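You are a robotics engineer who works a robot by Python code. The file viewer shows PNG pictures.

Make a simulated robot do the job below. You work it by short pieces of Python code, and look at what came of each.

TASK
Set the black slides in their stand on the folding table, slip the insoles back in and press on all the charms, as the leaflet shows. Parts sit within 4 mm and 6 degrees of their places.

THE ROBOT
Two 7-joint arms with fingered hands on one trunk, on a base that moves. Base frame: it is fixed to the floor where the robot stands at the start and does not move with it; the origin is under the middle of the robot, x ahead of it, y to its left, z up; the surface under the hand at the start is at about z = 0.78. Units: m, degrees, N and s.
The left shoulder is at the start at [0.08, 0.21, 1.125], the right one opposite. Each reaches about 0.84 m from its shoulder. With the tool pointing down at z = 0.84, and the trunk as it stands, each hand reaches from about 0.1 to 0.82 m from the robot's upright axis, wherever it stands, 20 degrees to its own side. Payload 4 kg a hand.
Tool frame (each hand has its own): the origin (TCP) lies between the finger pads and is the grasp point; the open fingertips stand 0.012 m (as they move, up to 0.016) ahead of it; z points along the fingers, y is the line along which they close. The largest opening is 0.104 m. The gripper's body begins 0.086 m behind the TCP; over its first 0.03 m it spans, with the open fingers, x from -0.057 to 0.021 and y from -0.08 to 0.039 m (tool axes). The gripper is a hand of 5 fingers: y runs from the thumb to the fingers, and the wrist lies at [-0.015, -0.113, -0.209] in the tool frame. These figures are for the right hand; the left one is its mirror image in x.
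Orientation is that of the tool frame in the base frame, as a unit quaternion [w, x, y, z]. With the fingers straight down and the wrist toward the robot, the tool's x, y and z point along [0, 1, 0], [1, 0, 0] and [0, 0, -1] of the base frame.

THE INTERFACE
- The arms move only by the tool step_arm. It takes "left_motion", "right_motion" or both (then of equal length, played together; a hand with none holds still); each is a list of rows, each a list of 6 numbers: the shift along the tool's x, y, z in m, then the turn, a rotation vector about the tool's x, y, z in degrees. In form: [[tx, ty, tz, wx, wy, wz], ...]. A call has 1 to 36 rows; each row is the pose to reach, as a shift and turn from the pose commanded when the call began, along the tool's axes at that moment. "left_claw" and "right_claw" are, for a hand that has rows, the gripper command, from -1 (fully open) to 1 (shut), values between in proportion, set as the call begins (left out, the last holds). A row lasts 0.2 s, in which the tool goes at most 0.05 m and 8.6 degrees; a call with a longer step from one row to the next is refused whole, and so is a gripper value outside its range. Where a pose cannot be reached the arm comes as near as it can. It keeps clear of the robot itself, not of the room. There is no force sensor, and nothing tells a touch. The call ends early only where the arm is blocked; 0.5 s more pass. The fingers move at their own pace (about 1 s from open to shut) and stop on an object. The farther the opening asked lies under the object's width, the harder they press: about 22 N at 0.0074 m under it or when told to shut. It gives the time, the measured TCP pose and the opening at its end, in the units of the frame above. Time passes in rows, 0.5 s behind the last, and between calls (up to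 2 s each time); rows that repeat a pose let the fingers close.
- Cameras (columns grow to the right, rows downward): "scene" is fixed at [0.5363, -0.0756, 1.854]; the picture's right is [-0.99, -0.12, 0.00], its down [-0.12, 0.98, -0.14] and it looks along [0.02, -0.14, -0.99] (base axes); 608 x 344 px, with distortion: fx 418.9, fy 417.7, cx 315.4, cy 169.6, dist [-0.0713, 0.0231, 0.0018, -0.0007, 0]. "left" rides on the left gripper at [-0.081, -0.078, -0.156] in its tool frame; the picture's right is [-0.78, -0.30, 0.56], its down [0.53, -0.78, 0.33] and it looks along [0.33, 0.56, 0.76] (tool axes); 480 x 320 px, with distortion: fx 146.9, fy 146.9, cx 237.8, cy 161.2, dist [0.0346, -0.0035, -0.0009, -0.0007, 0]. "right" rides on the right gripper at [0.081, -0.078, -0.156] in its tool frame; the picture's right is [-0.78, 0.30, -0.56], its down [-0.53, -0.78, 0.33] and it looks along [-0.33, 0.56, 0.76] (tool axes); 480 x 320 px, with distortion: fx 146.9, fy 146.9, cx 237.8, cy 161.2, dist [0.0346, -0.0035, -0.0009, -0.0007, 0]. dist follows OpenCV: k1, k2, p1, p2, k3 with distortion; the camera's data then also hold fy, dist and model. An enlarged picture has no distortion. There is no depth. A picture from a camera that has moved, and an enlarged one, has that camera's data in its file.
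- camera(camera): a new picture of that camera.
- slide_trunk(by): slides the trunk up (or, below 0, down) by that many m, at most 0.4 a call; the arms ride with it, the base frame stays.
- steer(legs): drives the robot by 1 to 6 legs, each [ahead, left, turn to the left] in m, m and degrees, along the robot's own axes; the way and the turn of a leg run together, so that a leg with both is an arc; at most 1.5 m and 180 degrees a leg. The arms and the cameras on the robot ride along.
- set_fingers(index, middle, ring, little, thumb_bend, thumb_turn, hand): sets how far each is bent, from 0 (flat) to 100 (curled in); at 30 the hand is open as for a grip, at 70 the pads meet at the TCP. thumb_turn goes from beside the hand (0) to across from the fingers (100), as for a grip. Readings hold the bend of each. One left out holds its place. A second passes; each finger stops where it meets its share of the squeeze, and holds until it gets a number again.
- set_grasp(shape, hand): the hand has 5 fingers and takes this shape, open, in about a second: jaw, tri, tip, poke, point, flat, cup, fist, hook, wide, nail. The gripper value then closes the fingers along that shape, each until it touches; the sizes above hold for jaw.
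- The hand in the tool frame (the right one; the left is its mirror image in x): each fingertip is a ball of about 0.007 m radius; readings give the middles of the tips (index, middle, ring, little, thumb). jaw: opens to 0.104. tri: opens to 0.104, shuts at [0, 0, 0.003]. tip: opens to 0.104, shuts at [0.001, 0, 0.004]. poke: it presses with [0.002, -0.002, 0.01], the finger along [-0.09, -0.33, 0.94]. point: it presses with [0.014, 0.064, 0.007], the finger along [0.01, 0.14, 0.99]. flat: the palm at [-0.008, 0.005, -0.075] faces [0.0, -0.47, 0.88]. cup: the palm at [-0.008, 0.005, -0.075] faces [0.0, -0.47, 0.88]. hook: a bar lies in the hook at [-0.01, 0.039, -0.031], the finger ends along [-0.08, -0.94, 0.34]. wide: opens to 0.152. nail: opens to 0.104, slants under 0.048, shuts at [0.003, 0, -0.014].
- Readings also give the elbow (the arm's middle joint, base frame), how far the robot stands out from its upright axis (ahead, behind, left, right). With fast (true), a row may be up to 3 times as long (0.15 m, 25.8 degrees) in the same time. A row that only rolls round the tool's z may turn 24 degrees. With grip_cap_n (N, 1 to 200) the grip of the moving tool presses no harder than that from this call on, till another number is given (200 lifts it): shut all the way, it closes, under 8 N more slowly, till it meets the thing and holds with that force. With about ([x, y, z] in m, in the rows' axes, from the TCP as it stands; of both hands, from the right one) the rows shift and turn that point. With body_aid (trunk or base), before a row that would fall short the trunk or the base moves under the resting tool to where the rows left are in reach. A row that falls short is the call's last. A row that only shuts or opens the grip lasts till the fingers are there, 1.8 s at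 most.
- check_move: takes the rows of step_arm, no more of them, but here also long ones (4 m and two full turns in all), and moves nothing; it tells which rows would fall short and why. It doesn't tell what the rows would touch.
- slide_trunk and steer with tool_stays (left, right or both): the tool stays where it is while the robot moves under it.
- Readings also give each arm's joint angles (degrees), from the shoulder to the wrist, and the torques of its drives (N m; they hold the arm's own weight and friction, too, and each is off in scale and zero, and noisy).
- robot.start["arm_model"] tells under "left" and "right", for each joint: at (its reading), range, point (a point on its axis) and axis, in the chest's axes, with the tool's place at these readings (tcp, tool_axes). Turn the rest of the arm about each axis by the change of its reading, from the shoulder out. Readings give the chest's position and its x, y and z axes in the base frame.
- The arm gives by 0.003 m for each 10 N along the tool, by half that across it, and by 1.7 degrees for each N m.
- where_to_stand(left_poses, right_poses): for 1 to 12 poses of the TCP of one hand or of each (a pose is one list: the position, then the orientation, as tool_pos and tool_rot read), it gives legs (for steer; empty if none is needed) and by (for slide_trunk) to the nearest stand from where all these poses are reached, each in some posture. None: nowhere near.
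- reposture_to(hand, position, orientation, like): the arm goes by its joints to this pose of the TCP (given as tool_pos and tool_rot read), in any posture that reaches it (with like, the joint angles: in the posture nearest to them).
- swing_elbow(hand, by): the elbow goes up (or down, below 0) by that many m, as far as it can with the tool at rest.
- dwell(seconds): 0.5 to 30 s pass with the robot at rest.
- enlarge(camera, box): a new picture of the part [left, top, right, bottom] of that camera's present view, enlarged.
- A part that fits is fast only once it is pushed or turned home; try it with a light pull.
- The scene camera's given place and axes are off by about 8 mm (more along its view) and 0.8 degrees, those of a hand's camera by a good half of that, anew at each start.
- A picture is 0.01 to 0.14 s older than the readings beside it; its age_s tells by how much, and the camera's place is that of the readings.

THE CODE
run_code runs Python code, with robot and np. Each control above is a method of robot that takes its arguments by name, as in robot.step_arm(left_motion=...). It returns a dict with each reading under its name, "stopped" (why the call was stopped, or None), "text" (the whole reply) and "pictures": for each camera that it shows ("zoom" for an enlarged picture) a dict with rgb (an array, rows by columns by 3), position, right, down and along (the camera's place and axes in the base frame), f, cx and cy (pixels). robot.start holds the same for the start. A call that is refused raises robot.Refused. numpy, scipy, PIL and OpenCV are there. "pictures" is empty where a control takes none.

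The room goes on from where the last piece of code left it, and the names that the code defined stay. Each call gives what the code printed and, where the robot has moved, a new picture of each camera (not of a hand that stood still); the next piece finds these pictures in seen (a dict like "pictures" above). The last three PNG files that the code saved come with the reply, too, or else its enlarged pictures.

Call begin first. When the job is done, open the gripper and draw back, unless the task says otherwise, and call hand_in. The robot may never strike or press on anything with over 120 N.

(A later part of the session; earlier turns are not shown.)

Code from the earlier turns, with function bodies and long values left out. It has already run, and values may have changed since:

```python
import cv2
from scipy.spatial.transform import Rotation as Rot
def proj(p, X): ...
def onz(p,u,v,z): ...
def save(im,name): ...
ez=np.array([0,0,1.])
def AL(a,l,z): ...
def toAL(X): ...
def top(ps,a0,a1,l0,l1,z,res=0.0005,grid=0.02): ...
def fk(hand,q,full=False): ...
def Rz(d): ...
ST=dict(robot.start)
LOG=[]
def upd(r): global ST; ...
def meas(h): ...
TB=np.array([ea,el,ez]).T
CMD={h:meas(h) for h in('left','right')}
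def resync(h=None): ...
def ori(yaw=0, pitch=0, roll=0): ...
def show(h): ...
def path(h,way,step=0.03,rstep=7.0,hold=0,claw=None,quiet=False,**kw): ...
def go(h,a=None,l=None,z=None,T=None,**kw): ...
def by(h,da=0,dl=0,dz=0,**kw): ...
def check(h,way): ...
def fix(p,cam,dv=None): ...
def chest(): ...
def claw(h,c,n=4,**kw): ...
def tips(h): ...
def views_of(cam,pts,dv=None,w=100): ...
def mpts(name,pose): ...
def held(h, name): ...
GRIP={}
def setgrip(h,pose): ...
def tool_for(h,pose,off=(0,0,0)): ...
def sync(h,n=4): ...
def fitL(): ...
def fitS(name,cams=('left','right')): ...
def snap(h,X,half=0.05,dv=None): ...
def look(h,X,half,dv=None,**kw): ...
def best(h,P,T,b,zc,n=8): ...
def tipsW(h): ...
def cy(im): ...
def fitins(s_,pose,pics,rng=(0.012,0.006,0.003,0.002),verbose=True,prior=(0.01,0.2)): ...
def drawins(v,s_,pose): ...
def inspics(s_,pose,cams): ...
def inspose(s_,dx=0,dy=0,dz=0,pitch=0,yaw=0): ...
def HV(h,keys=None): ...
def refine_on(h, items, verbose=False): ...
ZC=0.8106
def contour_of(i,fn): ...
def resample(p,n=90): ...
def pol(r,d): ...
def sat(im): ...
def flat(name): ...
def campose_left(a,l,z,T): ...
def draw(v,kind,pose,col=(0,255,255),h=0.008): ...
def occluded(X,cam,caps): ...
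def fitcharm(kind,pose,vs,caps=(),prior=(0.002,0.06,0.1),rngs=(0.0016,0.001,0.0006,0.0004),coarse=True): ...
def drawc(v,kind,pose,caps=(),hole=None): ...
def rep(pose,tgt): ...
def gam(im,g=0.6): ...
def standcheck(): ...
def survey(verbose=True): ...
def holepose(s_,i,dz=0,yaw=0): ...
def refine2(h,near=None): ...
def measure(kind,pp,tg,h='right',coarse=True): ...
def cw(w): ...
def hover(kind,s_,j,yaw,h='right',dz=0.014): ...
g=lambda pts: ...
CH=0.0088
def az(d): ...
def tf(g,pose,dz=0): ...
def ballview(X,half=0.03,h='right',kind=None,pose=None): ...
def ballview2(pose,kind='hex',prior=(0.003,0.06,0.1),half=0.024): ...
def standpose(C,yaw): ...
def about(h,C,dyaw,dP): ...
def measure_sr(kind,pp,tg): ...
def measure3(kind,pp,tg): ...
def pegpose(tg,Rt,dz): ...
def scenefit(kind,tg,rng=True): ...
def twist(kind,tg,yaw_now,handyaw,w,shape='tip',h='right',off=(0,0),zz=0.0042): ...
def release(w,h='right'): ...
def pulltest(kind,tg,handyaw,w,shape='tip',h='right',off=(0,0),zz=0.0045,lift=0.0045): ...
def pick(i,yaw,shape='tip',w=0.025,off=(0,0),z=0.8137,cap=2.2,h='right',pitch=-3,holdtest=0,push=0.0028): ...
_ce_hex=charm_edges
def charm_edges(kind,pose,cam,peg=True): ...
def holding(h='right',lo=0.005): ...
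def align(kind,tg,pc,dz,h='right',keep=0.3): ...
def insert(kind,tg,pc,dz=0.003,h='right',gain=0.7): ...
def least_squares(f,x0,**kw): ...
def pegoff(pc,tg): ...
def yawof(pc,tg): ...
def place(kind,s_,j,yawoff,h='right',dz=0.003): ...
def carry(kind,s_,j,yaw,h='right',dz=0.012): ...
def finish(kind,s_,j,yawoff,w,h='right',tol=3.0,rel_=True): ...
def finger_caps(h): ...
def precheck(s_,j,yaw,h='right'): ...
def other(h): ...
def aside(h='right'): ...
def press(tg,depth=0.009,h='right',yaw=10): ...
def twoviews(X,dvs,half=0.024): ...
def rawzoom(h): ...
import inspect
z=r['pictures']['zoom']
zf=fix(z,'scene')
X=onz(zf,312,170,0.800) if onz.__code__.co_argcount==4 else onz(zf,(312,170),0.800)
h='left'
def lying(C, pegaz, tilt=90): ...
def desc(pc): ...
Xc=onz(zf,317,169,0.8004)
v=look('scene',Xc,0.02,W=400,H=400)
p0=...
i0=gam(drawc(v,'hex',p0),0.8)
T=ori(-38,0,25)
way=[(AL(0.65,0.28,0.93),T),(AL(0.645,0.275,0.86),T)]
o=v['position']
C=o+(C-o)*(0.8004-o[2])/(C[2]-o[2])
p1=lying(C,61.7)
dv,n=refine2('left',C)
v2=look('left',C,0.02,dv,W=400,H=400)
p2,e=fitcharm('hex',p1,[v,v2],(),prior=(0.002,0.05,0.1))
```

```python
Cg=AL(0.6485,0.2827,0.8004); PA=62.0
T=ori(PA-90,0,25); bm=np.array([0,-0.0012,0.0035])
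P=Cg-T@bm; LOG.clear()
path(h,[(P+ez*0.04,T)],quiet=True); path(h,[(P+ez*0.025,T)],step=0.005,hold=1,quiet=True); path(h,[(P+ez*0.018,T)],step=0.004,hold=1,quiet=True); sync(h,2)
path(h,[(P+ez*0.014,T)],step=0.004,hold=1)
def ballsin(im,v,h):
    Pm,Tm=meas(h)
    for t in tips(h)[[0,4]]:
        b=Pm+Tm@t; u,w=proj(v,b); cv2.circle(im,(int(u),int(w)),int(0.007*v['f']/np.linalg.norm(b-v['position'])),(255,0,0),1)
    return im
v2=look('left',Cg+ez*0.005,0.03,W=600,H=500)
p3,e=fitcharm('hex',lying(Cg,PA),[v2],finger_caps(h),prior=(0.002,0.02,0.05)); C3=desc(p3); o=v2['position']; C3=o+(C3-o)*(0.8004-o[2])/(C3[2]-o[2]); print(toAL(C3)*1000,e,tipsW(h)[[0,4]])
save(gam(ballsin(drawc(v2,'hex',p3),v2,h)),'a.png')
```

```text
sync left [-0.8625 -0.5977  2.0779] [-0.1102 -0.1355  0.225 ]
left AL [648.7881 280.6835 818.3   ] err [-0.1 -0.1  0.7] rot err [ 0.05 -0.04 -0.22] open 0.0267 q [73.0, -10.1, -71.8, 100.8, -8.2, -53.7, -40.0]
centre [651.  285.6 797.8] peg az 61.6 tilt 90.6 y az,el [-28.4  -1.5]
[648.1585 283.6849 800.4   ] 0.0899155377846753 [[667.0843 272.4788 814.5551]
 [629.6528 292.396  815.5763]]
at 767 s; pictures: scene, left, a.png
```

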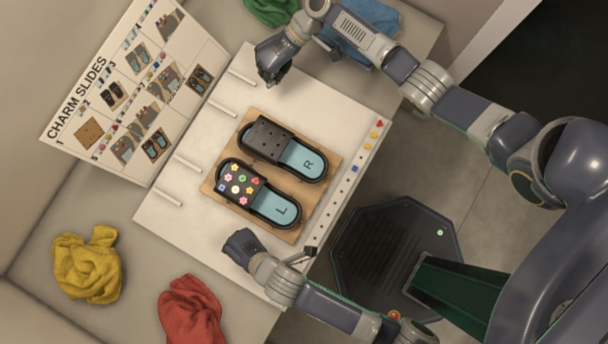

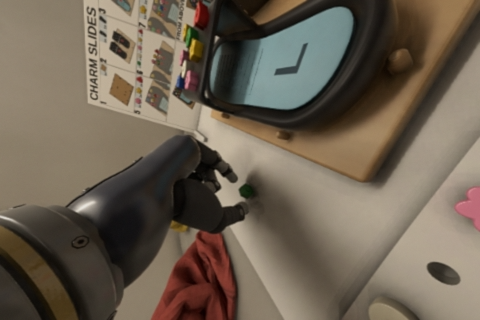

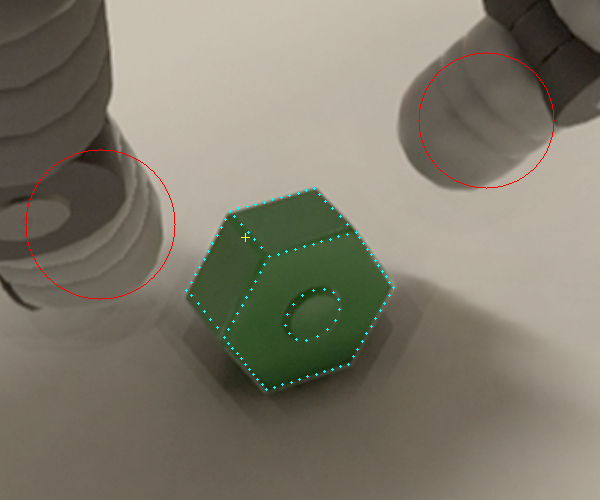

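```python
print(toAL(v2['right']))
path(h,[(P+ez*0.0003,T)],step=0.003,hold=1)
v2=look('left',Cg,0.025,W=500,H=420); i0=gam(ballsin(v2['rgb'].copy(),v2,h))
claw(h,1,n=8,grip_cap_n=2.2); print(ST['left_opening'],tips(h)[[0,4]]*1000,tipsW(h)[[0,4]])
v2=look('left',Cg,0.025,W=500,H=420)
p3,e=fitcharm('hex',lying(C3,PA),[v2],finger_caps(h),prior=(0.001,0.1,0.1)); desc(p3)
save(np.hstack([i0,gam(ballsin(drawc(v2,'hex',p3),v2,h))]),'a.png')
```

```text
[ 0.5577 -0.83    0.    ]
left AL [647.6398 281.8199 804.9   ] err [-1.2  1.   1. ] rot err [ 0.05 -0.04 -0.22] open 0.0269 q [72.1, -10.8, -69.8, 98.6, -8.0, -51.0, -41.0]
0.0178 [[ -0.6  14.3   3.9]
 [  0.  -17.8   3.3]] [[660.8049 275.9422 801.017 ]
 [632.6576 291.3772 801.8059]]
centre [648.5 284.  800.3] peg az 59.2 tilt 88.9 y az,el [-30.8   0.3]
at 771 s; pictures: scene, left, a.png
```

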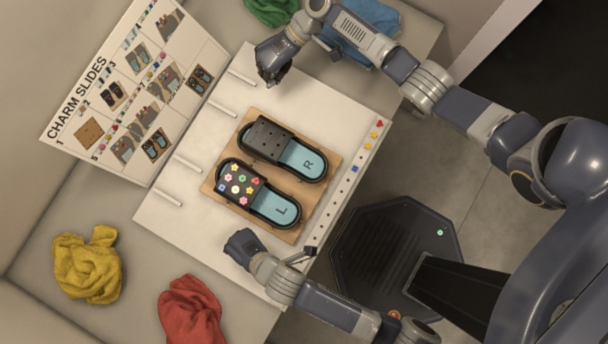

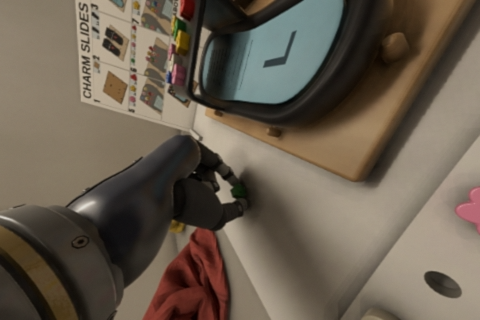

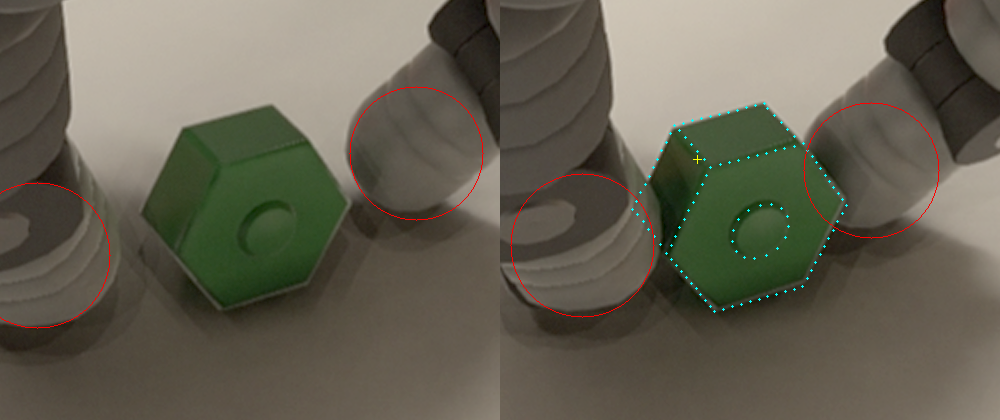

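```python
def rollabout(h,C,deg,dP=0*ez):
    P,T=CMD[h]; Rr=Rot.from_rotvec(T[:,1]*np.radians(deg)).as_matrix(); return C+dP+Rr@(P-C),Rr@T
by(h,dz=0.004,step=0.002,hold=1,quiet=True); print(ST['left_opening'])
Cn=Cg+ez*0.004
way=[rollabout(h,Cn,-d) for d in np.linspace(5,45,9)]
print(check(h,way)[:60]); LOG.clear()
path(h,way,rstep=5,hold=1); print(ST['left_opening'])
pp=lying(Cn,60,45)
v2=look('left',Cn,0.025,W=500,H=420); v=look('scene',Cn,0.025,W=500,H=420)
p3,e=fitcharm('hex',pp,[v2],finger_caps(h),prior=(0.001,0.1,0.1)); desc(p3)
save(np.hstack([gam(ballsin(drawc(v2,'hex',p3),v2,h)),drawc(v,'hex',p3)]),'a.png')
```

```text
0.0183
every row is in reach
left fingertips at the last pose, as n
left AL [651.2522 284.0449 807.4   ] err [ 1.   0.7 -0.5] rot err [ 0.24 -0.11 -0.24] open 0.0183 q [63.3, 24.9, -64.2, 80.2, 57.1, -67.9, -29.0]
0.0183
centre [649.8 282.6 803.8] peg az 60.8 tilt 45.2 y az,el [-27.1   2.1]
at 775 s; pictures: scene, left, a.png
```

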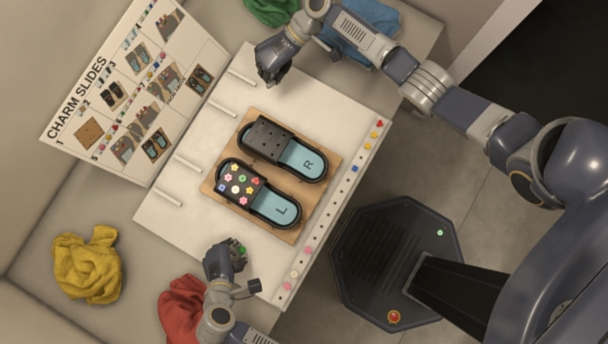

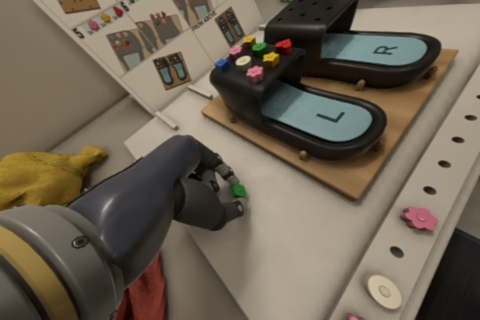

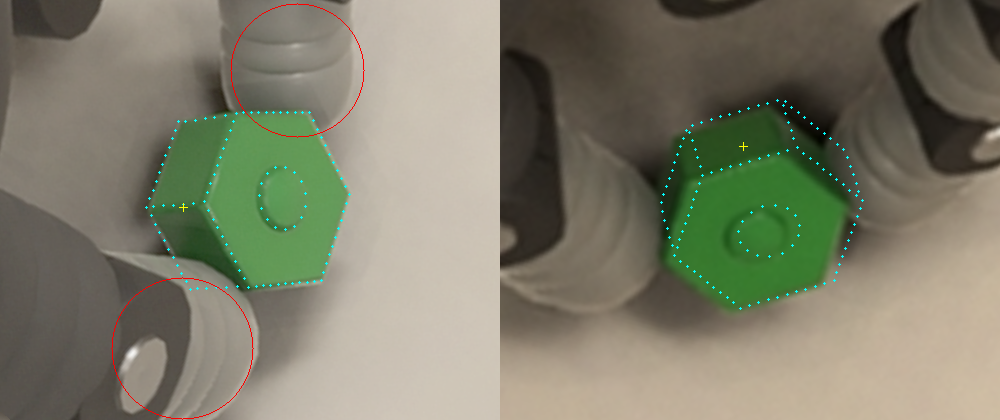

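```python
print(toAL(ST['left_elbow']))
by(h,dz=-0.0032,step=0.0011,hold=1,quiet=True); print(ST['left_opening'],tipsW(h)[[0,4]])
claw(h,cw(0.028),n=4); print(ST['left_opening'])
Cn=AL(0.6488,0.2830,0.8011)
v2=look('left',Cn,0.025,W=500,H=420); v=look('scene',Cn,0.025,W=500,H=420)
p3,e=fitcharm('hex',lying(Cn,61,45),[v2,v],finger_caps(h),prior=(0.002,0.1,0.1)); C3=desc(p3)
save(np.hstack([gam(ballsin(drawc(v2,'hex',p3),v2,h)),drawc(v,'hex',p3)]),'a.png')
```

```text
[0.2892 0.4146 0.9751]
0.0183 [[664.7929 275.2075 800.1039]
 [636.4323 289.8209 801.2671]]
0.027
centre [649.3 282.5 802.1] peg az 62.3 tilt 46.8 y az,el [-27.1   0.6]
at 778 s; pictures: scene, left, a.png
```

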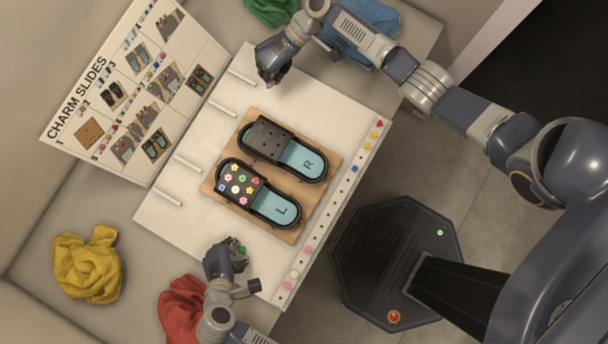

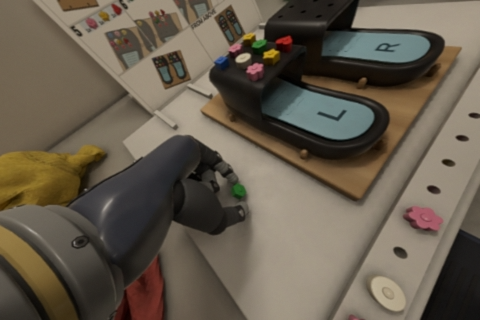

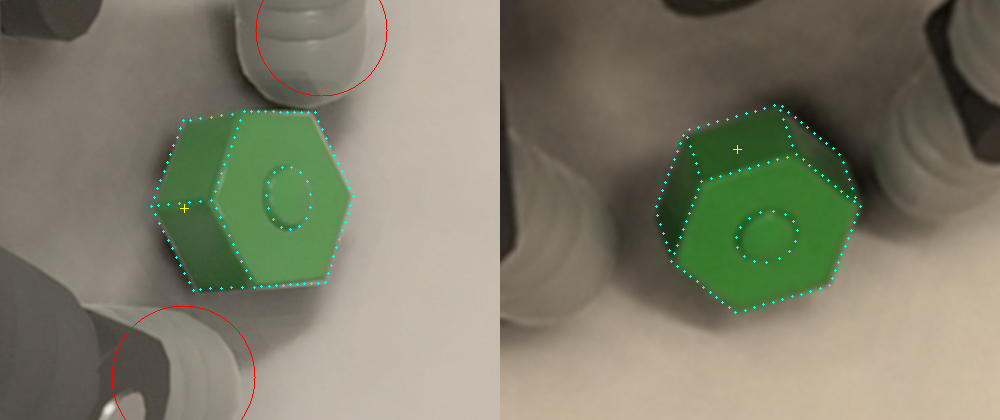

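```python
Pc,Tc=CMD[h]; Cb=Pc+Tc@np.array([0,-0.0015,0.0036]); print(toAL(Cb)*1000)
dP=p3[1][:,2]*0.0006
way=[rollabout(h,Cb,d,dP*d/50) for d in np.linspace(5,50,10)]
print(check(h,way)[:60]); LOG.clear()
path(h,way,rstep=5,hold=1)
v2=look('left',Cn,0.025,W=500,H=420)
p4,e=fitcharm('hex',p3,[v2],finger_caps(h),prior=(0.001,0.1,0.1)); desc(p4); print(tipsW(h)[[0,4]])
save(gam(ballsin(drawc(v2,'hex',p4),v2,h)),'a.png')
```

```text
[648.3186 282.9979 801.3182]
every row is in reach
left fingertips at the last pose, as n
left AL [648.8958 280.1851 804.6   ] err [ 0.3 -0.1 -0.2] rot err [-0.13 -0.22 -0.12] open 0.029 q [71.9, -16.2, -68.1, 98.3, -14.9, -45.5, -43.7]
centre [648.9 282.3 800.5] peg az 63.1 tilt 45.0 y az,el [-26.9  -0. ]
[[668.0816 272.3416 800.607 ]
 [631.1407 292.3339 801.2406]]
at 780 s; pictures: scene, left, a.png
```

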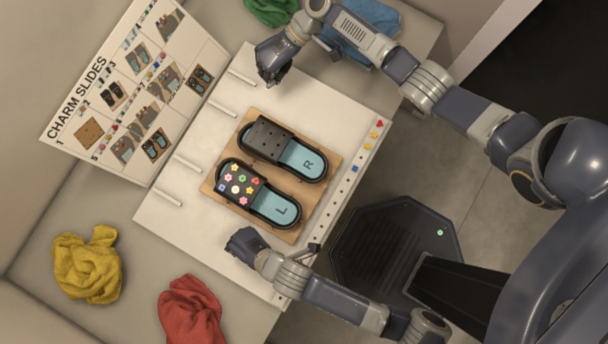

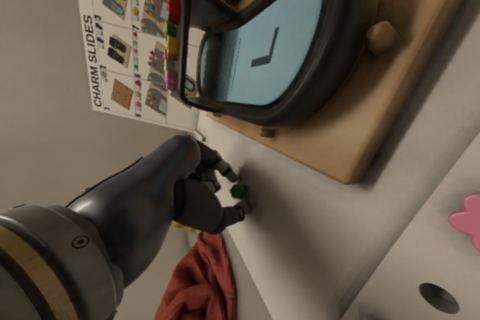

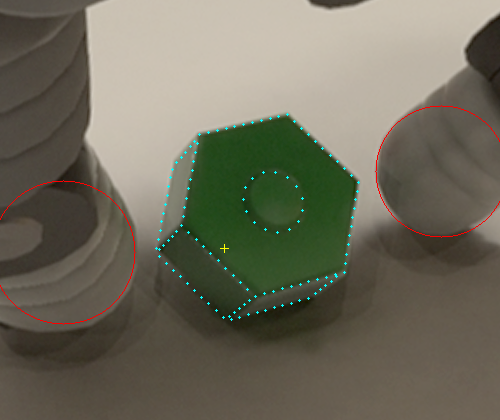

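```python
claw(h,1,n=8,grip_cap_n=2.2); print(ST['left_opening'])
v2=look('left',Cn,0.025,W=500,H=420)
p4,e=fitcharm('hex',p4,[v2],finger_caps(h),prior=(0.001,0.1,0.1)); desc(p4); i0=gam(ballsin(drawc(v2,'hex',p4),v2,h))
Pm,Tm=meas(h); GRIP[h]=(Tm.T@(p4[0]-Pm),Tm.T@p4[1])
by(h,dz=0.012,step=0.003,quiet=True); print(ST['left_opening'])
upd(robot.dwell(seconds=5)); print(ST['left_opening'])
pp=(lambda P,T,g:(P+T@g[0],T@g[1]))(*meas(h),GRIP[h]); v2=look('left',pp[0]-pp[1][:,2]*CH/2,0.025,W=500,H=420)
p5,e=fitcharm('hex',pp,[v2],finger_caps(h),prior=(0.001,0.1,0.1)); rep(p5,pp)
save(np.hstack([i0,gam(ballsin(drawc(v2,'hex',p5),v2,h))]),'a.png')
for y in [0,-60]:
    P1,T1=tool_for(h,holepose('R',3,0,y),(0,0,0.035)); print(y,toAL(P1),[np.round(toAL(T1[:,k]),2) for k in range(3)])
    P0=CMD[h][0].copy(); P0[2]=0.925
    print(check(h,[(P0,CMD[h][1]),(P1,T1),tool_for(h,holepose('R',3,0,y))])[:200])
```

```text
0.013
centre [646.9 282.4 801.2] peg az 63.5 tilt 43.4 y az,el [-23.2   3.1]
0.0129
0.0129
top off [ 1.98  1.58 -1.86] peg off [6.13 8.93] yaw,pitch,roll [2.1 1.2 2.4]
0 [0.7264 0.0352 0.918 ] [array([-0.97,  0.09, -0.23]), array([0.09, 1.  , 0.03]), array([ 0.23,  0.  , -0.97])]
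every row is in reach
left fingertips at the last pose, as now bent (base frame): [[0.689, -0.247, 0.879], [0.662, -0.251, 0.931], [0.644, -0.246, 0.934], [0.632, -0.241, 0.938], [0.674, -0.274, 0.88]
-60 [0.7295 0.0353 0.918 ] [array([-0.4 ,  0.88, -0.23]), array([0.91, 0.42, 0.03]), array([ 0.12, -0.2 , -0.97])]
every row is in reach
left fingertips at the last pose, as now bent (base frame): [[0.697, -0.26, 0.878], [0.679, -0.239, 0.93], [0.675, -0.221, 0.934], [0.673, -0.208, 0.937], [0.666, -0.26, 0.88]]
at 789 s; pictures: scene, left, a.png
```

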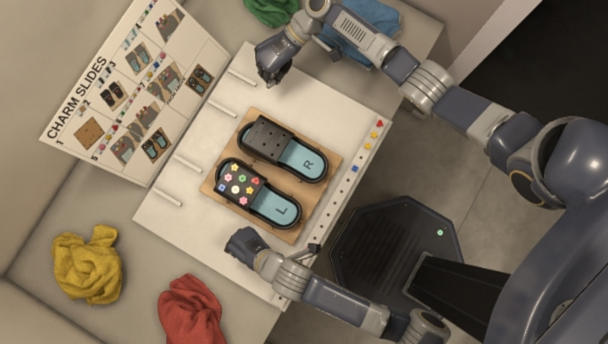

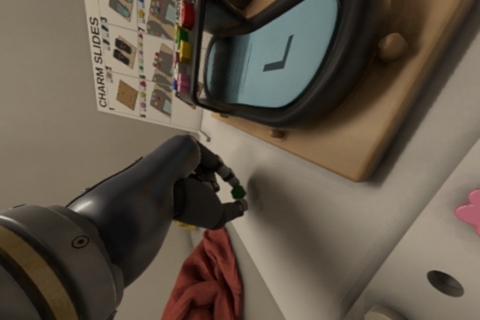

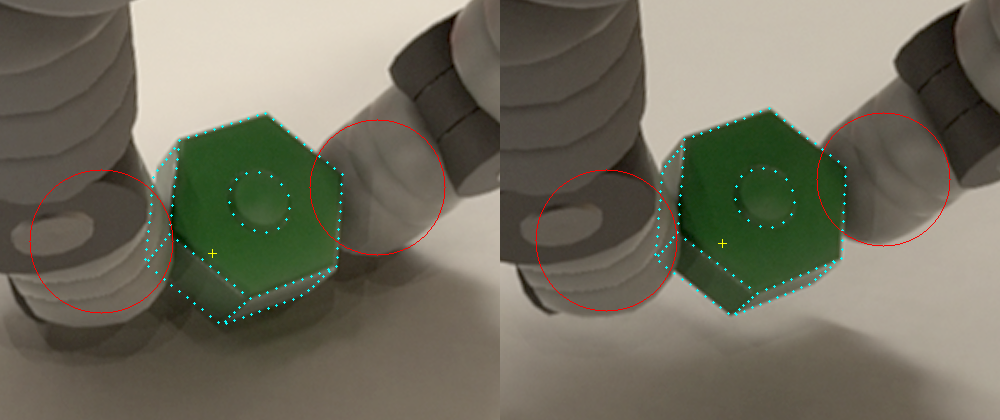

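```python
print(tips(h)*1000, ST['left_bend'], ST['left_opening'])
Pm,Tm=meas(h)
for t in tips(h)[[0,4]]:
    b=Pm+Tm@t; print('ball in charm frame',np.round(p4[1].T@(b-(Pm+Tm@GRIP[h][0]))*1000,1))
Cn=pp[0]-pp[1][:,2]*CH/2
v2=look('left',Cn,0.035,W=700,H=560); v=look('scene',Cn,0.035,W=700,H=560)
save(np.hstack([gam(v2['rgb']),gam(v['rgb'],0.7)]),'a.png')
```

```text
[[ -0.7  13.    4.6]
 [  8.   -3.4 -50.4]
 [ 24.9  -6.5 -57.9]
 [ 35.7  -7.6 -64.4]
 [ -0.7 -18.    3.6]] [64.0, 95.0, 98.0, 98.0, 63.0, 100.0] 0.0129
ball in charm frame [ 1.5 15.6 -5. ]
ball in charm frame [ -1.9 -15.2  -4.7]
at 789 s; pictures: a.png
```

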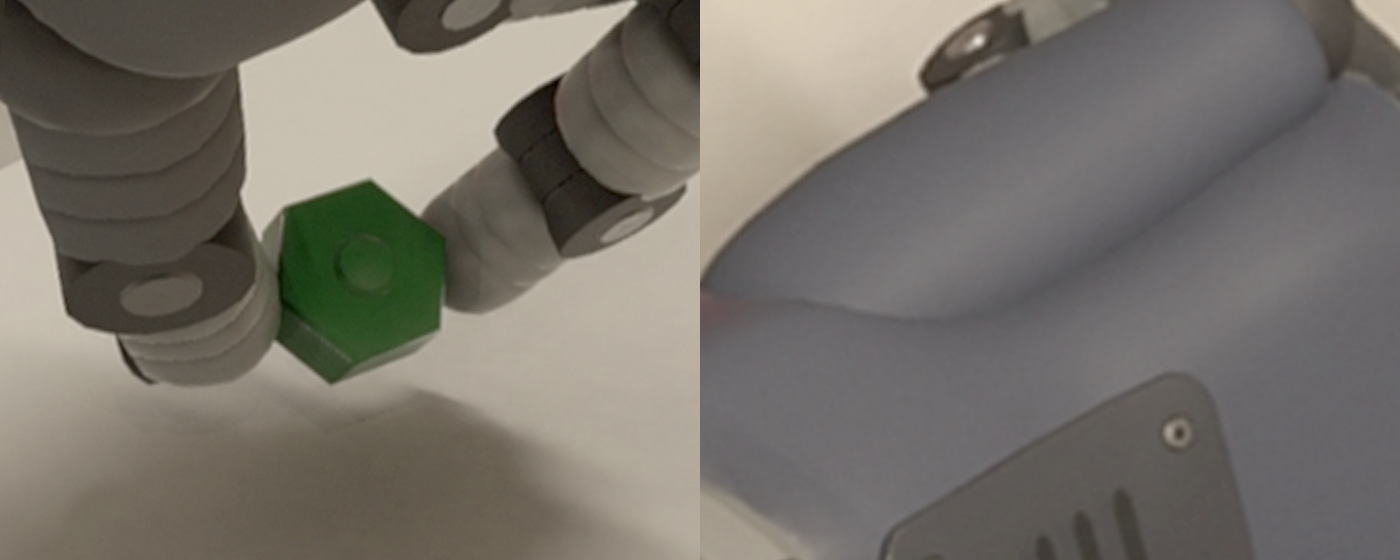

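```python
def gap(h): tp=tips(h); return round((tp[0][1]-tp[4][1]-0.014)*1000,1)
go(h,z=0.925,step=0.015,quiet=True); print(gap(h))
for y in [-90,-150]:
    P1,T1=tool_for(h,holepose('R',3,0,y),(0,0,0.035)); print(y,toAL(P1),[np.round(toAL(T1[:,k]),2) for k in range(3)])
    print(check(h,[(P1,T1),tool_for(h,holepose('R',3,0,y))])[:200])
```

```text
16.9
-90 [0.7307 0.0341 0.918 ] [array([ 0.09,  0.97, -0.23]), array([ 1.  , -0.09,  0.03]), array([ 0.  , -0.23, -0.97])]
left hand would fall short: row 1, 2 (row 1: joint 1, 2 at its end (1 is at the shoulder); short by 0.065 m and 12.0 degrees; another posture of the arm reaches the last pose; with body_aid the robot 
-150 [0.7308 0.031  0.918 ] [array([ 0.88,  0.4 , -0.23]), array([ 0.42, -0.91,  0.03]), array([-0.2 , -0.12, -0.97])]
left hand would fall short: row 1, 2 (row 1: joint 1 at its end (1 is at the shoulder); short by 0.213 m and 47.0 degrees; another posture of the arm reaches the last pose; with body_aid the robot loo
at 791 s; pictures: scene, left
```

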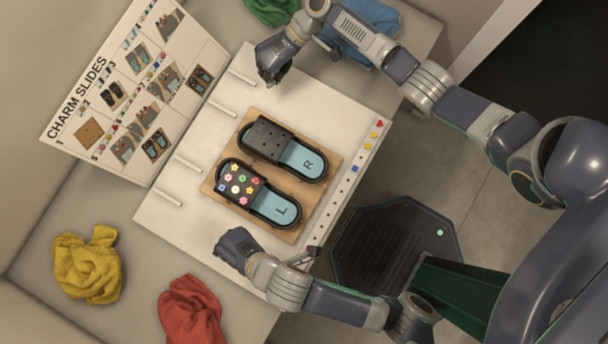

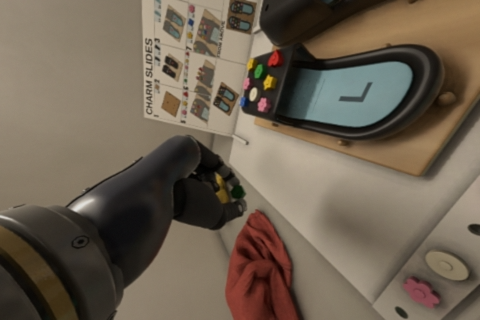

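```python
P1,T1=tool_for(h,holepose('R',3,0,-90),(0,0,0.035))
Tm_=Rz(-25)@T1
way=[(AL(0.66,0.28,0.925),Tm_)]
print(check(h,way)[:100])
path(h,way,rstep=4); print(gap(h),toAL(ST['left_elbow']))
for y in [-90,-150]:
    P1,T1=tool_for(h,holepose('R',3,0,y),(0,0,0.035))
    print(y,check(h,[(P1,T1),tool_for(h,holepose('R',3,0,y))])[:200])
```

```text
left hand would fall short: row 1 (row 1: joint 1 at its end (1 is at the shoulder); short by 0.011 
left AL [650.3033 282.2147 924.2   ] err [-9.7  2.2 -0.8] rot err [ 32.56 -16.79   1.75] open 0.012 q [106.0, -35.2, -91.7, 114.0, -16.8, -72.7, -65.1]
17.2 [0.2812 0.1305 1.0041]
-90 left hand would fall short: row 2 (row 2: joint 1 at its end (1 is at the shoulder); short by 0.021 m and 0.0 degrees; another posture of the arm reaches the last pose; with body_aid the robot looks f
-150 left hand would fall short: row 1, 2 (row 1: joint 1 at its end (1 is at the shoulder); short by 0.226 m and 30.0 degrees; another posture of the arm reaches the last pose; with body_aid the robot loo
at 792 s; pictures: scene, left
```

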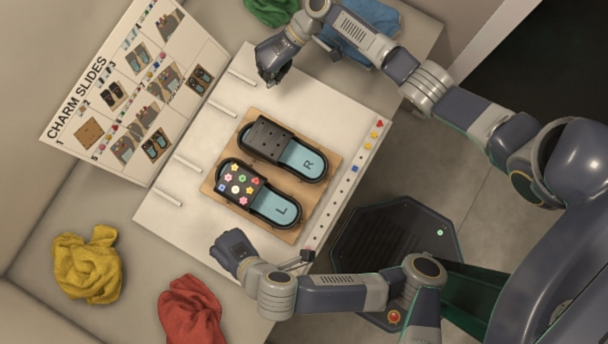

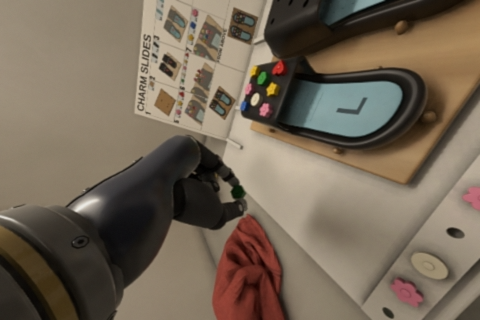

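```python
cr=CMD['right']; resync(); CMD['right']=cr
r=upd(robot.swing_elbow(hand='left',by=-0.06)); print(r['text'][:200]); print(gap(h),toAL(ST['left_elbow']),ST['left_joint angles']); show(h)
```

```text
clock: 792.4
left_tool_pos: [0.7102, -0.0027, 0.9235]
left_tool_rot: [-0.065, 0.926, 0.319, 0.191]
left_opening: 0.012
left_shape: tip
left_bend: [64.0, 95.0, 98.0, 99.0, 64.0, 100.0]
left_fingertips:
17.2 [0.2792 0.1306 1.0059] [106.0, -35.2, -91.8, 114.0, -16.9, -72.7, -65.0]
left AL [652.3727 280.7155 923.5   ] err [ 2.1 -1.5 -0.7] rot err [-0.02 -0.05  0.25] open 0.012 q [106.0, -35.2, -91.8, 114.0, -16.9, -72.7, -65.0]
at 792 s; pictures: scene
```

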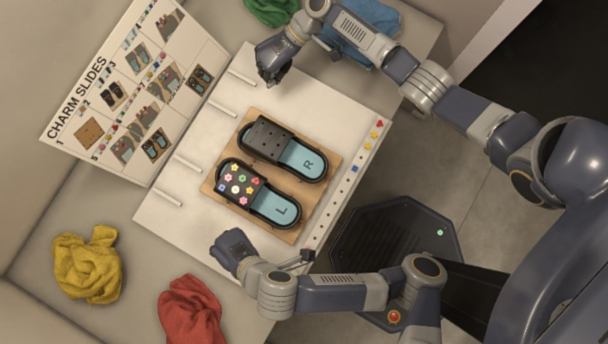

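```python
print(r['text'])
cp,cR=chest(); P,T=meas(h)
def selfmotion(h,q,n=40,sg=1,st=4.0):
    P0,T0=fk(h,q); out=[]; q=np.array(q,float); prev=None
    for k in range(n):
        Pq,Tq,pts,axs=fk(h,q,True); J=np.vstack([np.cross(axs,Pq-pts).T,axs.T]); nv=np.linalg.svd(J)[2][-1]
        if prev is None: nv=nv*np.sign(nv[0])*sg
        else: nv=nv*np.sign(nv@prev)
        prev=nv; q=q+nv*st
        for _ in range(3):
            Pq,Tq,pts,axs=fk(h,q,True); J=np.vstack([np.cross(axs,Pq-pts).T,axs.T]); e=np.r_[P0-Pq,Rot.from_matrix(T0@Tq.T).as_rotvec()]; q=q+np.degrees(np.linalg.pinv(J)@e)
        out.append((q.copy(),toAL(cp+cR@pts[3])))
    return out
for q,e in selfmotion(h,ST['left_joint angles'],40,-1,6)[::2]: print(np.round(q),np.round(e,3))
```

```text
clock: 792.4
left_tool_pos: [0.7102, -0.0027, 0.9235]
left_tool_rot: [-0.065, 0.926, 0.319, 0.191]
left_opening: 0.012
left_shape: tip
left_bend: [64.0, 95.0, 98.0, 99.0, 64.0, 100.0]
left_fingertips: [[0.0001, 0.0133, 0.005], [0.008, -0.0034, -0.0504], [0.0245, -0.0066, -0.0595], [0.0371, -0.0071, -0.066], [-0.0003, -0.0179, 0.0029]]
left_joint angles: [106.0, -35.2, -91.8, 114.0, -16.9, -72.7, -65.0]
left_joint torques: [-0.26, -5.71, -1.87, 4.14, 0.32, 0.68, 0.01]
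left_elbow: [0.3081, 0.0085, 1.0059]
left hand out of reach, approached as far as the arm can: row 1
right_tool_pos: [0.6964, -0.4325, 0.8496]
right_tool_rot: [0.071, 0.395, 0.902, 0.162]
right_opening: 0.0001
right_shape: fist
right_bend: [100.0, 100.0, 100.0, 100.0, 85.0, 84.0]
right_fingertips: [[0.0065, -0.0048, -0.058], [-0.0112, -0.0069, -0.058], [-0.0247, -0.01, -0.0618], [-0.0371, -0.0101, -0.0671], [0.0201, 0.0178, -0.0191]]
right_joint angles: [23.1, 53.8, -18.0, 24.1, 73.9, -75.9, -96.9]
right_joint torques: [0.24, 14.81, 1.63, 6.25, 0.88, -0.15, -0.07]
right_elbow: [0.3399, -0.3781, 1.0581]
trunk travel left (down, up): [-0.625, 0.215]
robot x, y, heading: [0.197, 0.017, -23.6]
stands out: [0.692, 0.27, 0.295, 0.441]
chest position: [0.1973, 0.0135, 1.2496]
chest axes: [[0.9177, -0.3973, -0.0027], [0.3973, 0.9177, 0.0009], [0.0021, -0.0019, 1.0]]
[106. -39. -89. 114. -18. -72. -69.] [0.285 0.116 1.016]
[106. -46. -85. 114. -21. -69. -76.] [0.295 0.088 1.044]
[108. -54. -81. 114. -23. -66. -84.] [0.308 0.064 1.075]
[109. -61. -77. 114. -24. -63. -91.] [0.322 0.046 1.109]
[112. -68. -73. 114. -25. -60. -99.] [0.338 0.034 1.145]
[ 114.  -75.  -69.  114.  -26.  -57. -107.] [0.355 0.029 1.181]
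[ 117.  -82.  -65.  114.  -26.  -54. -115.] [0.372 0.029 1.217]
[ 120.  -88.  -60.  114.  -26.  -51. -123.] [0.389 0.035 1.251]
[ 124.  -94.  -56.  114.  -25.  -48. -131.] [0.406 0.046 1.283]
[ 128. -100.  -51.  114.  -24.  -45. -139.] [0.421 0.062 1.312]
[ 132. -104.  -46.  114.  -22.  -43. -148.] [0.435 0.08  1.337]
[ 137. -108.  -41.  114.  -19.  -40. -156.] [0.447 0.101 1.358]
[ 141. -112.  -36.  114.  -16.  -39. -165.] [0.458 0.124 1.376]
[ 146. -115.  -30.  114.  -13.  -37. -173.] [0.467 0.147 1.391]
[ 151. -117.  -25.  114.  -10.  -36. -181.] [0.475 0.171 1.402]
[ 156. -119.  -19.  114.   -6.  -36. -190.] [0.482 0.196 1.411]
[ 162. -120.  -13.  114.   -3.  -35. -198.] [0.487 0.221 1.418]
[ 167. -121.   -8.  114.    1.  -35. -206.] [0.492 0.246 1.422]
[ 173. -122.   -2.  114.    4.  -35. -214.] [0.495 0.271 1.424]
[ 178. -121.    4.  114.    8.  -36. -222.] [0.498 0.297 1.423]
at 792 s; pictures: none, as the robot has not moved
```

```python
P1,T1=tool_for(h,holepose('R',3,0,-90),(0,0,0.035)); fin=[(P1,T1),tool_for(h,holepose('R',3,0,-90))]
Pc,Tc=CMD[h]
for q,e in selfmotion(h,ST['left_joint angles'],30,1,6)[::3]: print(np.round(q),np.round(e,3))
res=[]
for (a,l,yaw,roll) in [(0.65,0.28,0,20),(0.65,0.33,0,0),(0.60,0.33,0,0),(0.60,0.35,10,-10),(0.55,0.33,0,0),(0.62,0.36,-10,10),(0.65,0.28,20,10)]:
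    way=[(AL(0.65,0.30,0.925),ori(-15,0,25)),(AL(a,l,0.925),ori(yaw,0,roll))]
    t0=check(h,way); t=check(h,way+fin); print((a,l,yaw,roll),t0[:60].replace('\n',' '),'|',t[:130].replace('\n',' '))
```

```text
[106. -32. -94. 114. -16. -74. -61.] [0.277 0.147 0.993]
[ 110.  -22. -104.  114.  -12.  -76.  -51.] [0.27  0.195 0.969]
[ 118.  -15. -116.  114.   -9.  -77.  -44.] [0.269 0.233 0.958]
[ 128.  -11. -129.  114.   -7.  -78.  -40.] [0.269 0.256 0.953]
[ 140.   -9. -143.  114.   -6.  -78.  -37.] [0.269 0.272 0.951]
[ 152.   -8. -156.  114.   -5.  -78.  -35.] [0.27  0.284 0.95 ]
[ 164.   -8. -169.  114.   -4.  -79.  -33.] [0.271 0.293 0.95 ]
[ 176.   -8. -182.  114.   -3.  -79.  -31.] [0.272 0.302 0.95 ]
[ 188.   -8. -195.  114.   -2.  -79.  -30.] [0.273 0.311 0.95 ]
[ 200.   -8. -208.  114.   -2.  -79.  -28.] [0.274 0.321 0.95 ]
(0.65, 0.28, 0, 20) every row is in reach left fingertips at the last pose, as n | left hand would fall short: row 3, 4 (row 3: joint 1, 2 at its end (1 is at the shoulder); short by 0.065 m and 9.0 degrees; anoth
(0.65, 0.33, 0, 0) left hand would fall short: row 2 (row 2: joint 1 at its end | left hand would fall short: row 2, 3, 4 (row 2: joint 1 at its end (1 is at the shoulder); short by 0.026 m and 26.0 degrees; anot
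(0.6, 0.33, 0, 0) left hand would fall short: row 2 (row 2: joint 1 at its end | left hand would fall short: row 2, 3, 4 (row 2: joint 1 at its end (1 is at the shoulder); short by 0.041 m and 21.0 degrees; anot
(0.6, 0.35, 10, -10) left hand would fall short: row 2 (row 2: joint 1 at its end | left hand would fall short: row 2, 3, 4 (row 2: joint 1 at its end (1 is at the shoulder); short by 0.056 m and 35.0 degrees; anot
(0.55, 0.33, 0, 0) every row is in reach left fingertips at the last pose, as n | left hand would fall short: row 3, 4 (row 3: joint 1 at its end (1 is at the shoulder); short by 0.038 m and 2.0 degrees; another 
(0.62, 0.36, -10, 10) left hand would fall short: row 2 (row 2: joint 1 at its end | left hand would fall short: row 2, 3, 4 (row 2: joint 1 at its end (1 is at the shoulder); short by 0.055 m and 13.0 degrees; anot
(0.65, 0.28, 20, 10) every row is in reach left fingertips at the last pose, as n | left hand would fall short: row 3, 4 (row 3: joint 1, 2 at its end (1 is at the shoulder); short by 0.054 m and 8.0 degrees; anoth
at 792 s; pictures: scene
```

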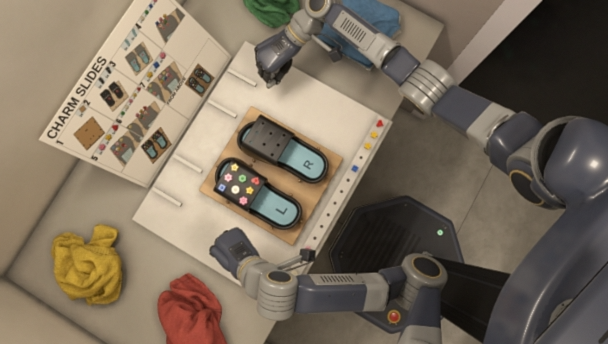

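```python
best_=None
for (a,l,z,yaw,roll) in [(0.55,0.30,0.925,-25,-15),(0.55,0.30,0.90,-25,-15),(0.56,0.30,0.87,-25,-15),(0.55,0.30,0.925,-45,-15),(0.58,0.29,0.85,-28,-20)]:
    way=[(AL(0.64,0.29,0.925),ori(-25,0,25)),(AL(a,l,z),ori(yaw,0,25)),(AL(a,l,z),ori(yaw,0,roll)),(AL(a+0.02,l,0.925),ori(yaw,0,roll))]
    t0=check(h,way); t=check(h,way+fin); print((a,l,z,yaw,roll),t0[:60].replace('\n',' '),'|',t[:130].replace('\n',' '))
    if best_ is None and t.startswith('every'): best_=way
if best_:
    for w_ in best_:
        if not check(h,[w_]).startswith('every'): print('stop'); break
        path(h,[w_],step=0.015,rstep=4); print(gap(h),toAL(ST['left_elbow']))
    print(check(h,fin)[:150])
```

```text
(0.55, 0.3, 0.925, -25, -15) every row is in reach left fingertips at the last pose, as n | every row is in reach left fingertips at the last pose, as now bent (base frame): [[0.696, -0.269, 0.88], [0.691, -0.242, 0.932], 
(0.55, 0.3, 0.9, -25, -15) every row is in reach left fingertips at the last pose, as n | every row is in reach left fingertips at the last pose, as now bent (base frame): [[0.696, -0.269, 0.88], [0.691, -0.242, 0.932], 
(0.56, 0.3, 0.87, -25, -15) every row is in reach left fingertips at the last pose, as n | every row is in reach left fingertips at the last pose, as now bent (base frame): [[0.696, -0.269, 0.88], [0.691, -0.242, 0.932], 
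(0.55, 0.3, 0.925, -45, -15) every row is in reach left fingertips at the last pose, as n | every row is in reach left fingertips at the last pose, as now bent (base frame): [[0.696, -0.269, 0.88], [0.691, -0.242, 0.932], 
(0.58, 0.29, 0.85, -28, -20) every row is in reach left fingertips at the last pose, as n | every row is in reach left fingertips at the last pose, as now bent (base frame): [[0.696, -0.269, 0.88], [0.691, -0.242, 0.932], 
left AL [639.3899 290.0095 925.3   ] err [-0.6  0.   0.3] rot err [-0.1   0.12  0.13] open 0.012 q [101.0, -34.6, -88.4, 116.1, -20.1, -70.0, -61.1]
17.2 [0.2669 0.1301 1.003 ]
left AL [550.9882 298.4603 925.5   ] err [ 1.  -1.5  0.5] rot err [-0.11 -0.04  0.1 ] open 0.012 q [72.3, -37.8, -58.0, 132.1, -13.0, -67.6, -65.7]
17.2 [0.179  0.1236 1.0181]
left AL [549.5328 298.0456 925.3   ] err [-0.5 -2.   0.3] rot err [-0.22 -0.04  0.14] open 0.0119 q [95.9, 14.2, -77.8, 117.5, 47.5, -93.1, -20.9]
17.1 [0.2238 0.3693 0.9582]
left AL [571.2355 298.5405 924.2   ] err [ 1.2 -1.5 -0.8] rot err [-0.22  0.12  0.12] open 0.0119 q [87.1, 19.7, -73.5, 114.1, 49.9, -89.1, -16.8]
17.1 [0.2377 0.3991 0.9642]
every row is in reach
left fingertips at the last pose, as now bent (base frame): [[0.696, -0.269, 0.88], [0.69, -0.242, 0.932], [0.696, -0.224, 0.936
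at 798 s; pictures: scene, left
```

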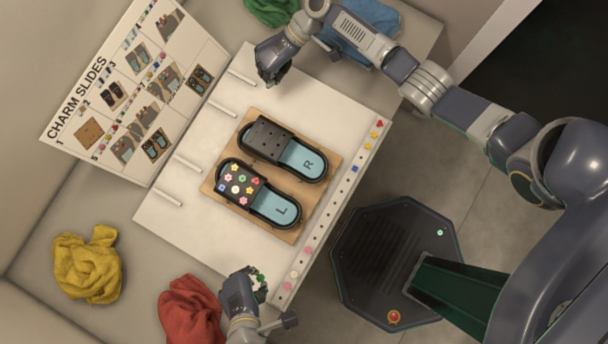

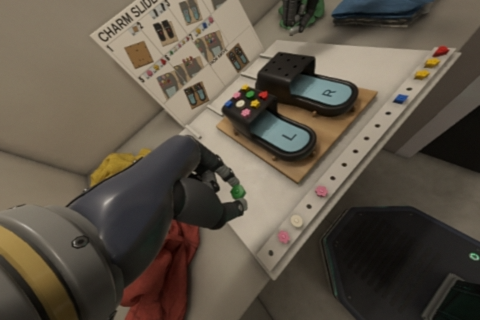

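```python
LOG.clear()
path(h,[fin[0]],step=0.015,rstep=4); print(gap(h),toAL(ST['left_elbow'])); holding(h)
tg,pc,i1=carry('hex','R',3,-90,h,dz=0.014); print(gap(h))
pc,i2=align('hex',tg,pc,0.009,h); print(gap(h))
save(np.vstack([i1,i2]),'a.png')
```

```text
left AL [732.2118  32.8973 918.3   ] err [ 1.5 -1.2  0.3] rot err [-0.07  0.25  0.36] open 0.0119 q [7.0, 45.2, -59.0, 79.9, 17.3, -69.2, 54.4]
17.1 [0.455  0.3449 1.032 ]
left AL [731.9686  34.2091 897.9   ] err [1.2 0.1 0.9] rot err [-0.14  0.16  0.37] open 0.0119 q [7.5, 43.8, -60.7, 78.0, 16.4, -65.9, 54.9]
[lm 4 10 e 0.10] top off [ 2.65 -0.17 14.58] peg off [2.33 0.08] yaw,pitch,roll [ 7.3  1.4 -1.3]
17.1
[lm 4 9 e 0.09] top off [0.21 0.31 8.86] peg off [0.01 0.39] yaw,pitch,roll [ 0.1  0.4 -0.9]
17.1
at 807 s; pictures: scene, left, a.png
```

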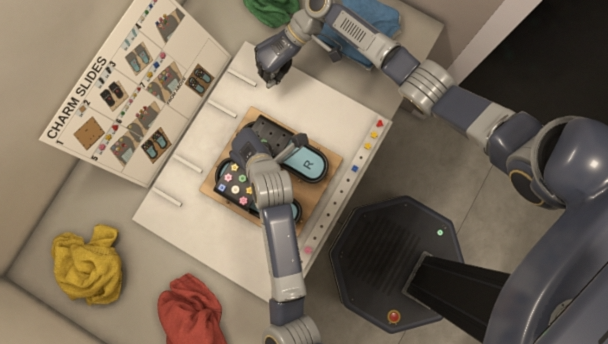

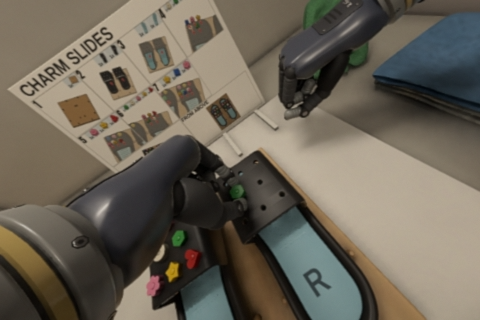

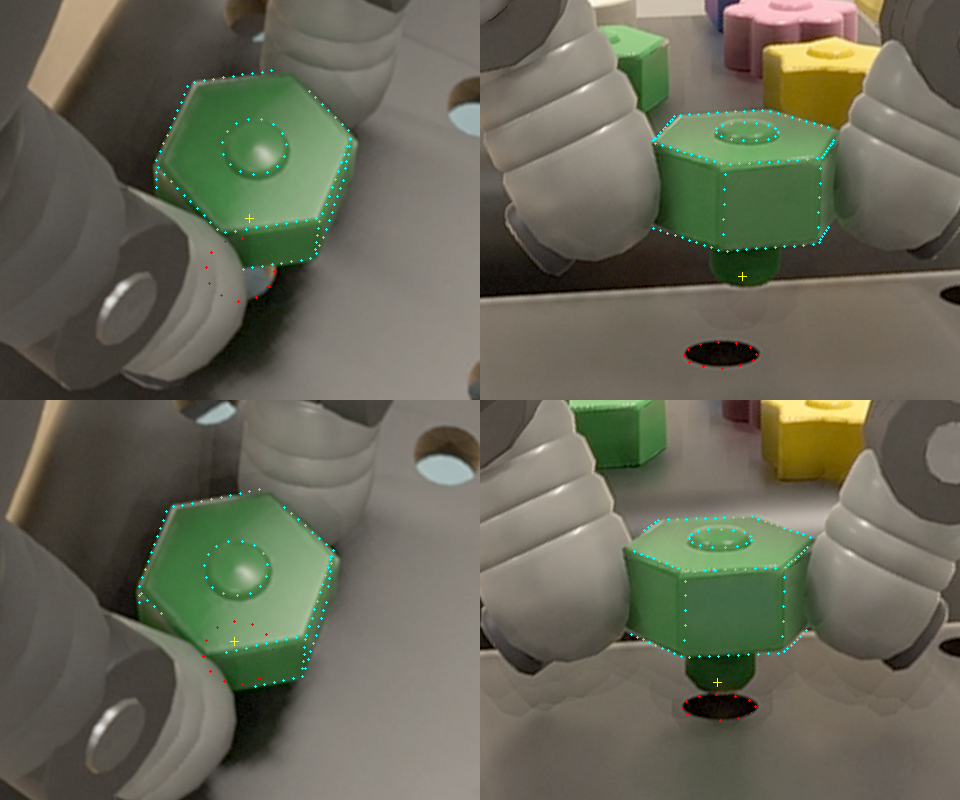

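```python
pc,i3=insert('hex',tg,pc,0.0045,h); print(gap(h))
save(i3,'a.png')
```

```text
left AL [730.8602  32.7457 889.7   ] err [ 2.4 -1.1  2.6] rot err [-0.06  0.13  0.26] open 0.0118 q [10.3, 42.8, -61.7, 77.3, 21.5, -60.2, 45.3]
[lm 4 9 e 0.10] top off [ 0.17 -0.61  5.8 ] peg off [ 0.02 -0.33] yaw,pitch,roll [ 0.3  1.4 -0.7]
17.3
at 808 s; pictures: scene, left, a.png
```

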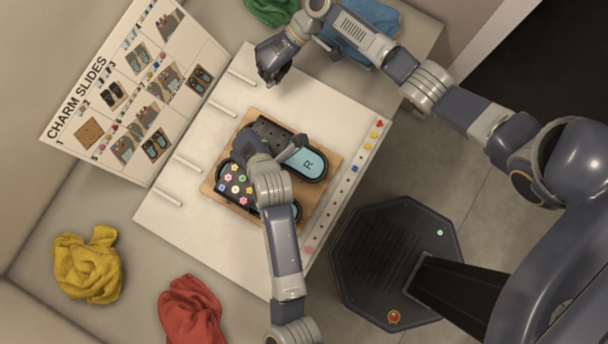

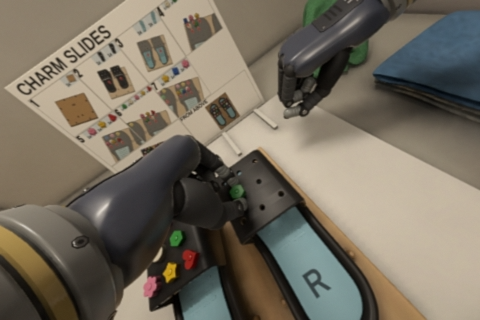

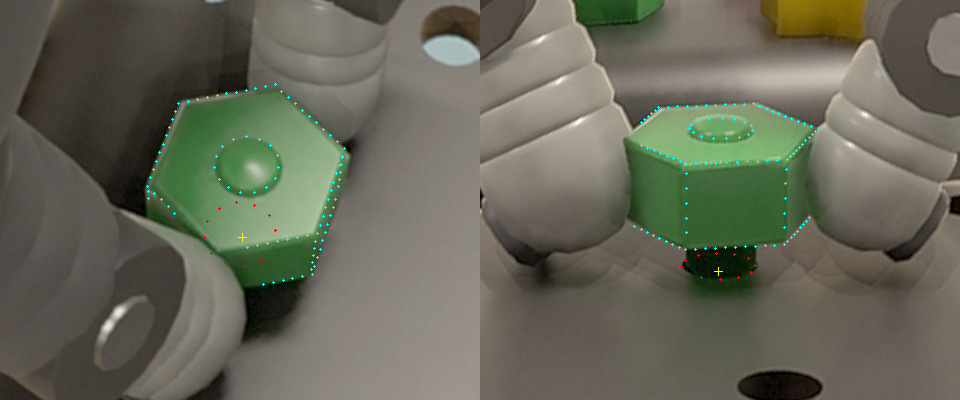

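```python
claw(h,cw(0.025),n=4); print(gap(h))
pc,im=measure('hex',(tg[0]+ez*0.001,tg[1]),tg,h); save(im,'a.png')
```

```text
28.1
[lm 4 7 e 0.08] top off [0.08 0.7  0.37] peg off [0.01 0.6 ] yaw,pitch,roll [11.  -0.4 -0.5]
at 810 s; pictures: scene, left, a.png
```

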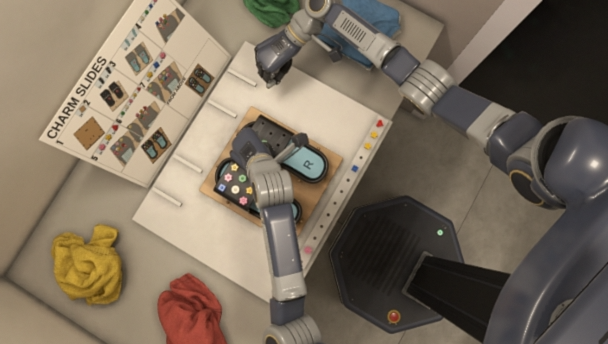

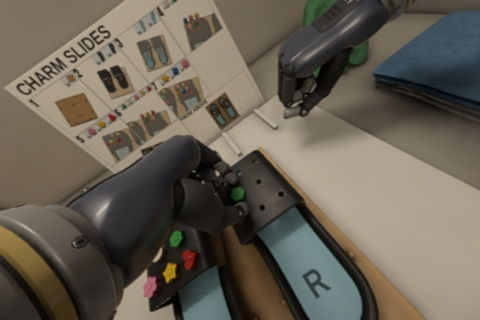

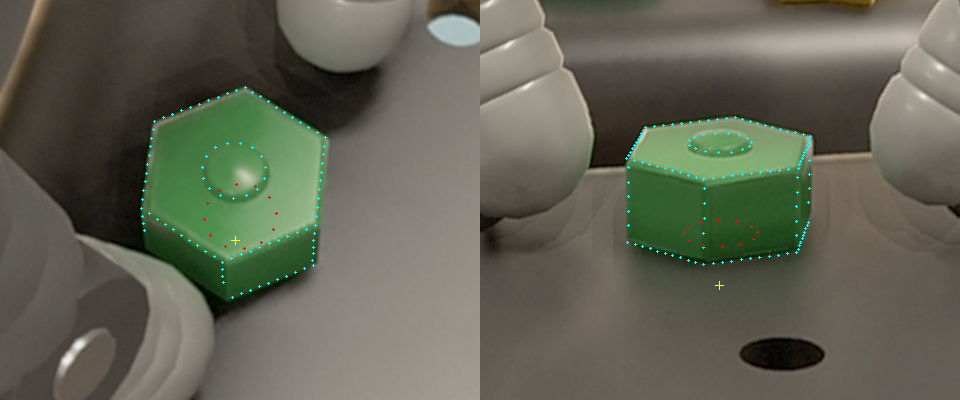

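```python
by(h,dz=0.012,step=0.003,quiet=True); by(h,dz=0.02,step=0.01,quiet=True)
print(check(h,[(tg[0]+ez*0.045,ori(-19,-2)),(tg[0]+ez*0.004,ori(-19,-2)),(tg[0]+ez*0.004,ori(-32,-2))])[:60])
pc,im=twist('hex',tg,11,-30,0.025,'tip',h); print(gap(h),ST['left_opening']); save(im,'a.png')
```

```text
every row is in reach
left fingertips at the last pose, as n
sync left [ 2.681  -1.1765  1.4667] [-0.0193  0.4151  0.1607]
left AL [726.6337  32.4346 889.5   ] err [-1.4 -0.1  1.3] rot err [-0.08 -0.09 -0.04] open 0.0249 q [6.1, 48.2, -66.6, 75.8, 18.2, -66.7, 42.4]
[lm 3 9 e 0.09] top off [-0.56  0.61  0.45] peg off [0.05 0.51] yaw,pitch,roll [11.2 -1.   2.8]
[lm 3 9 e 0.07] top off [-0.24 -0.29  0.5 ] peg off [ 0.29 -0.24] yaw,pitch,roll [2.1 0.1 2.5]
15.3 0.0104
at 822 s; pictures: scene, left, a.png
```

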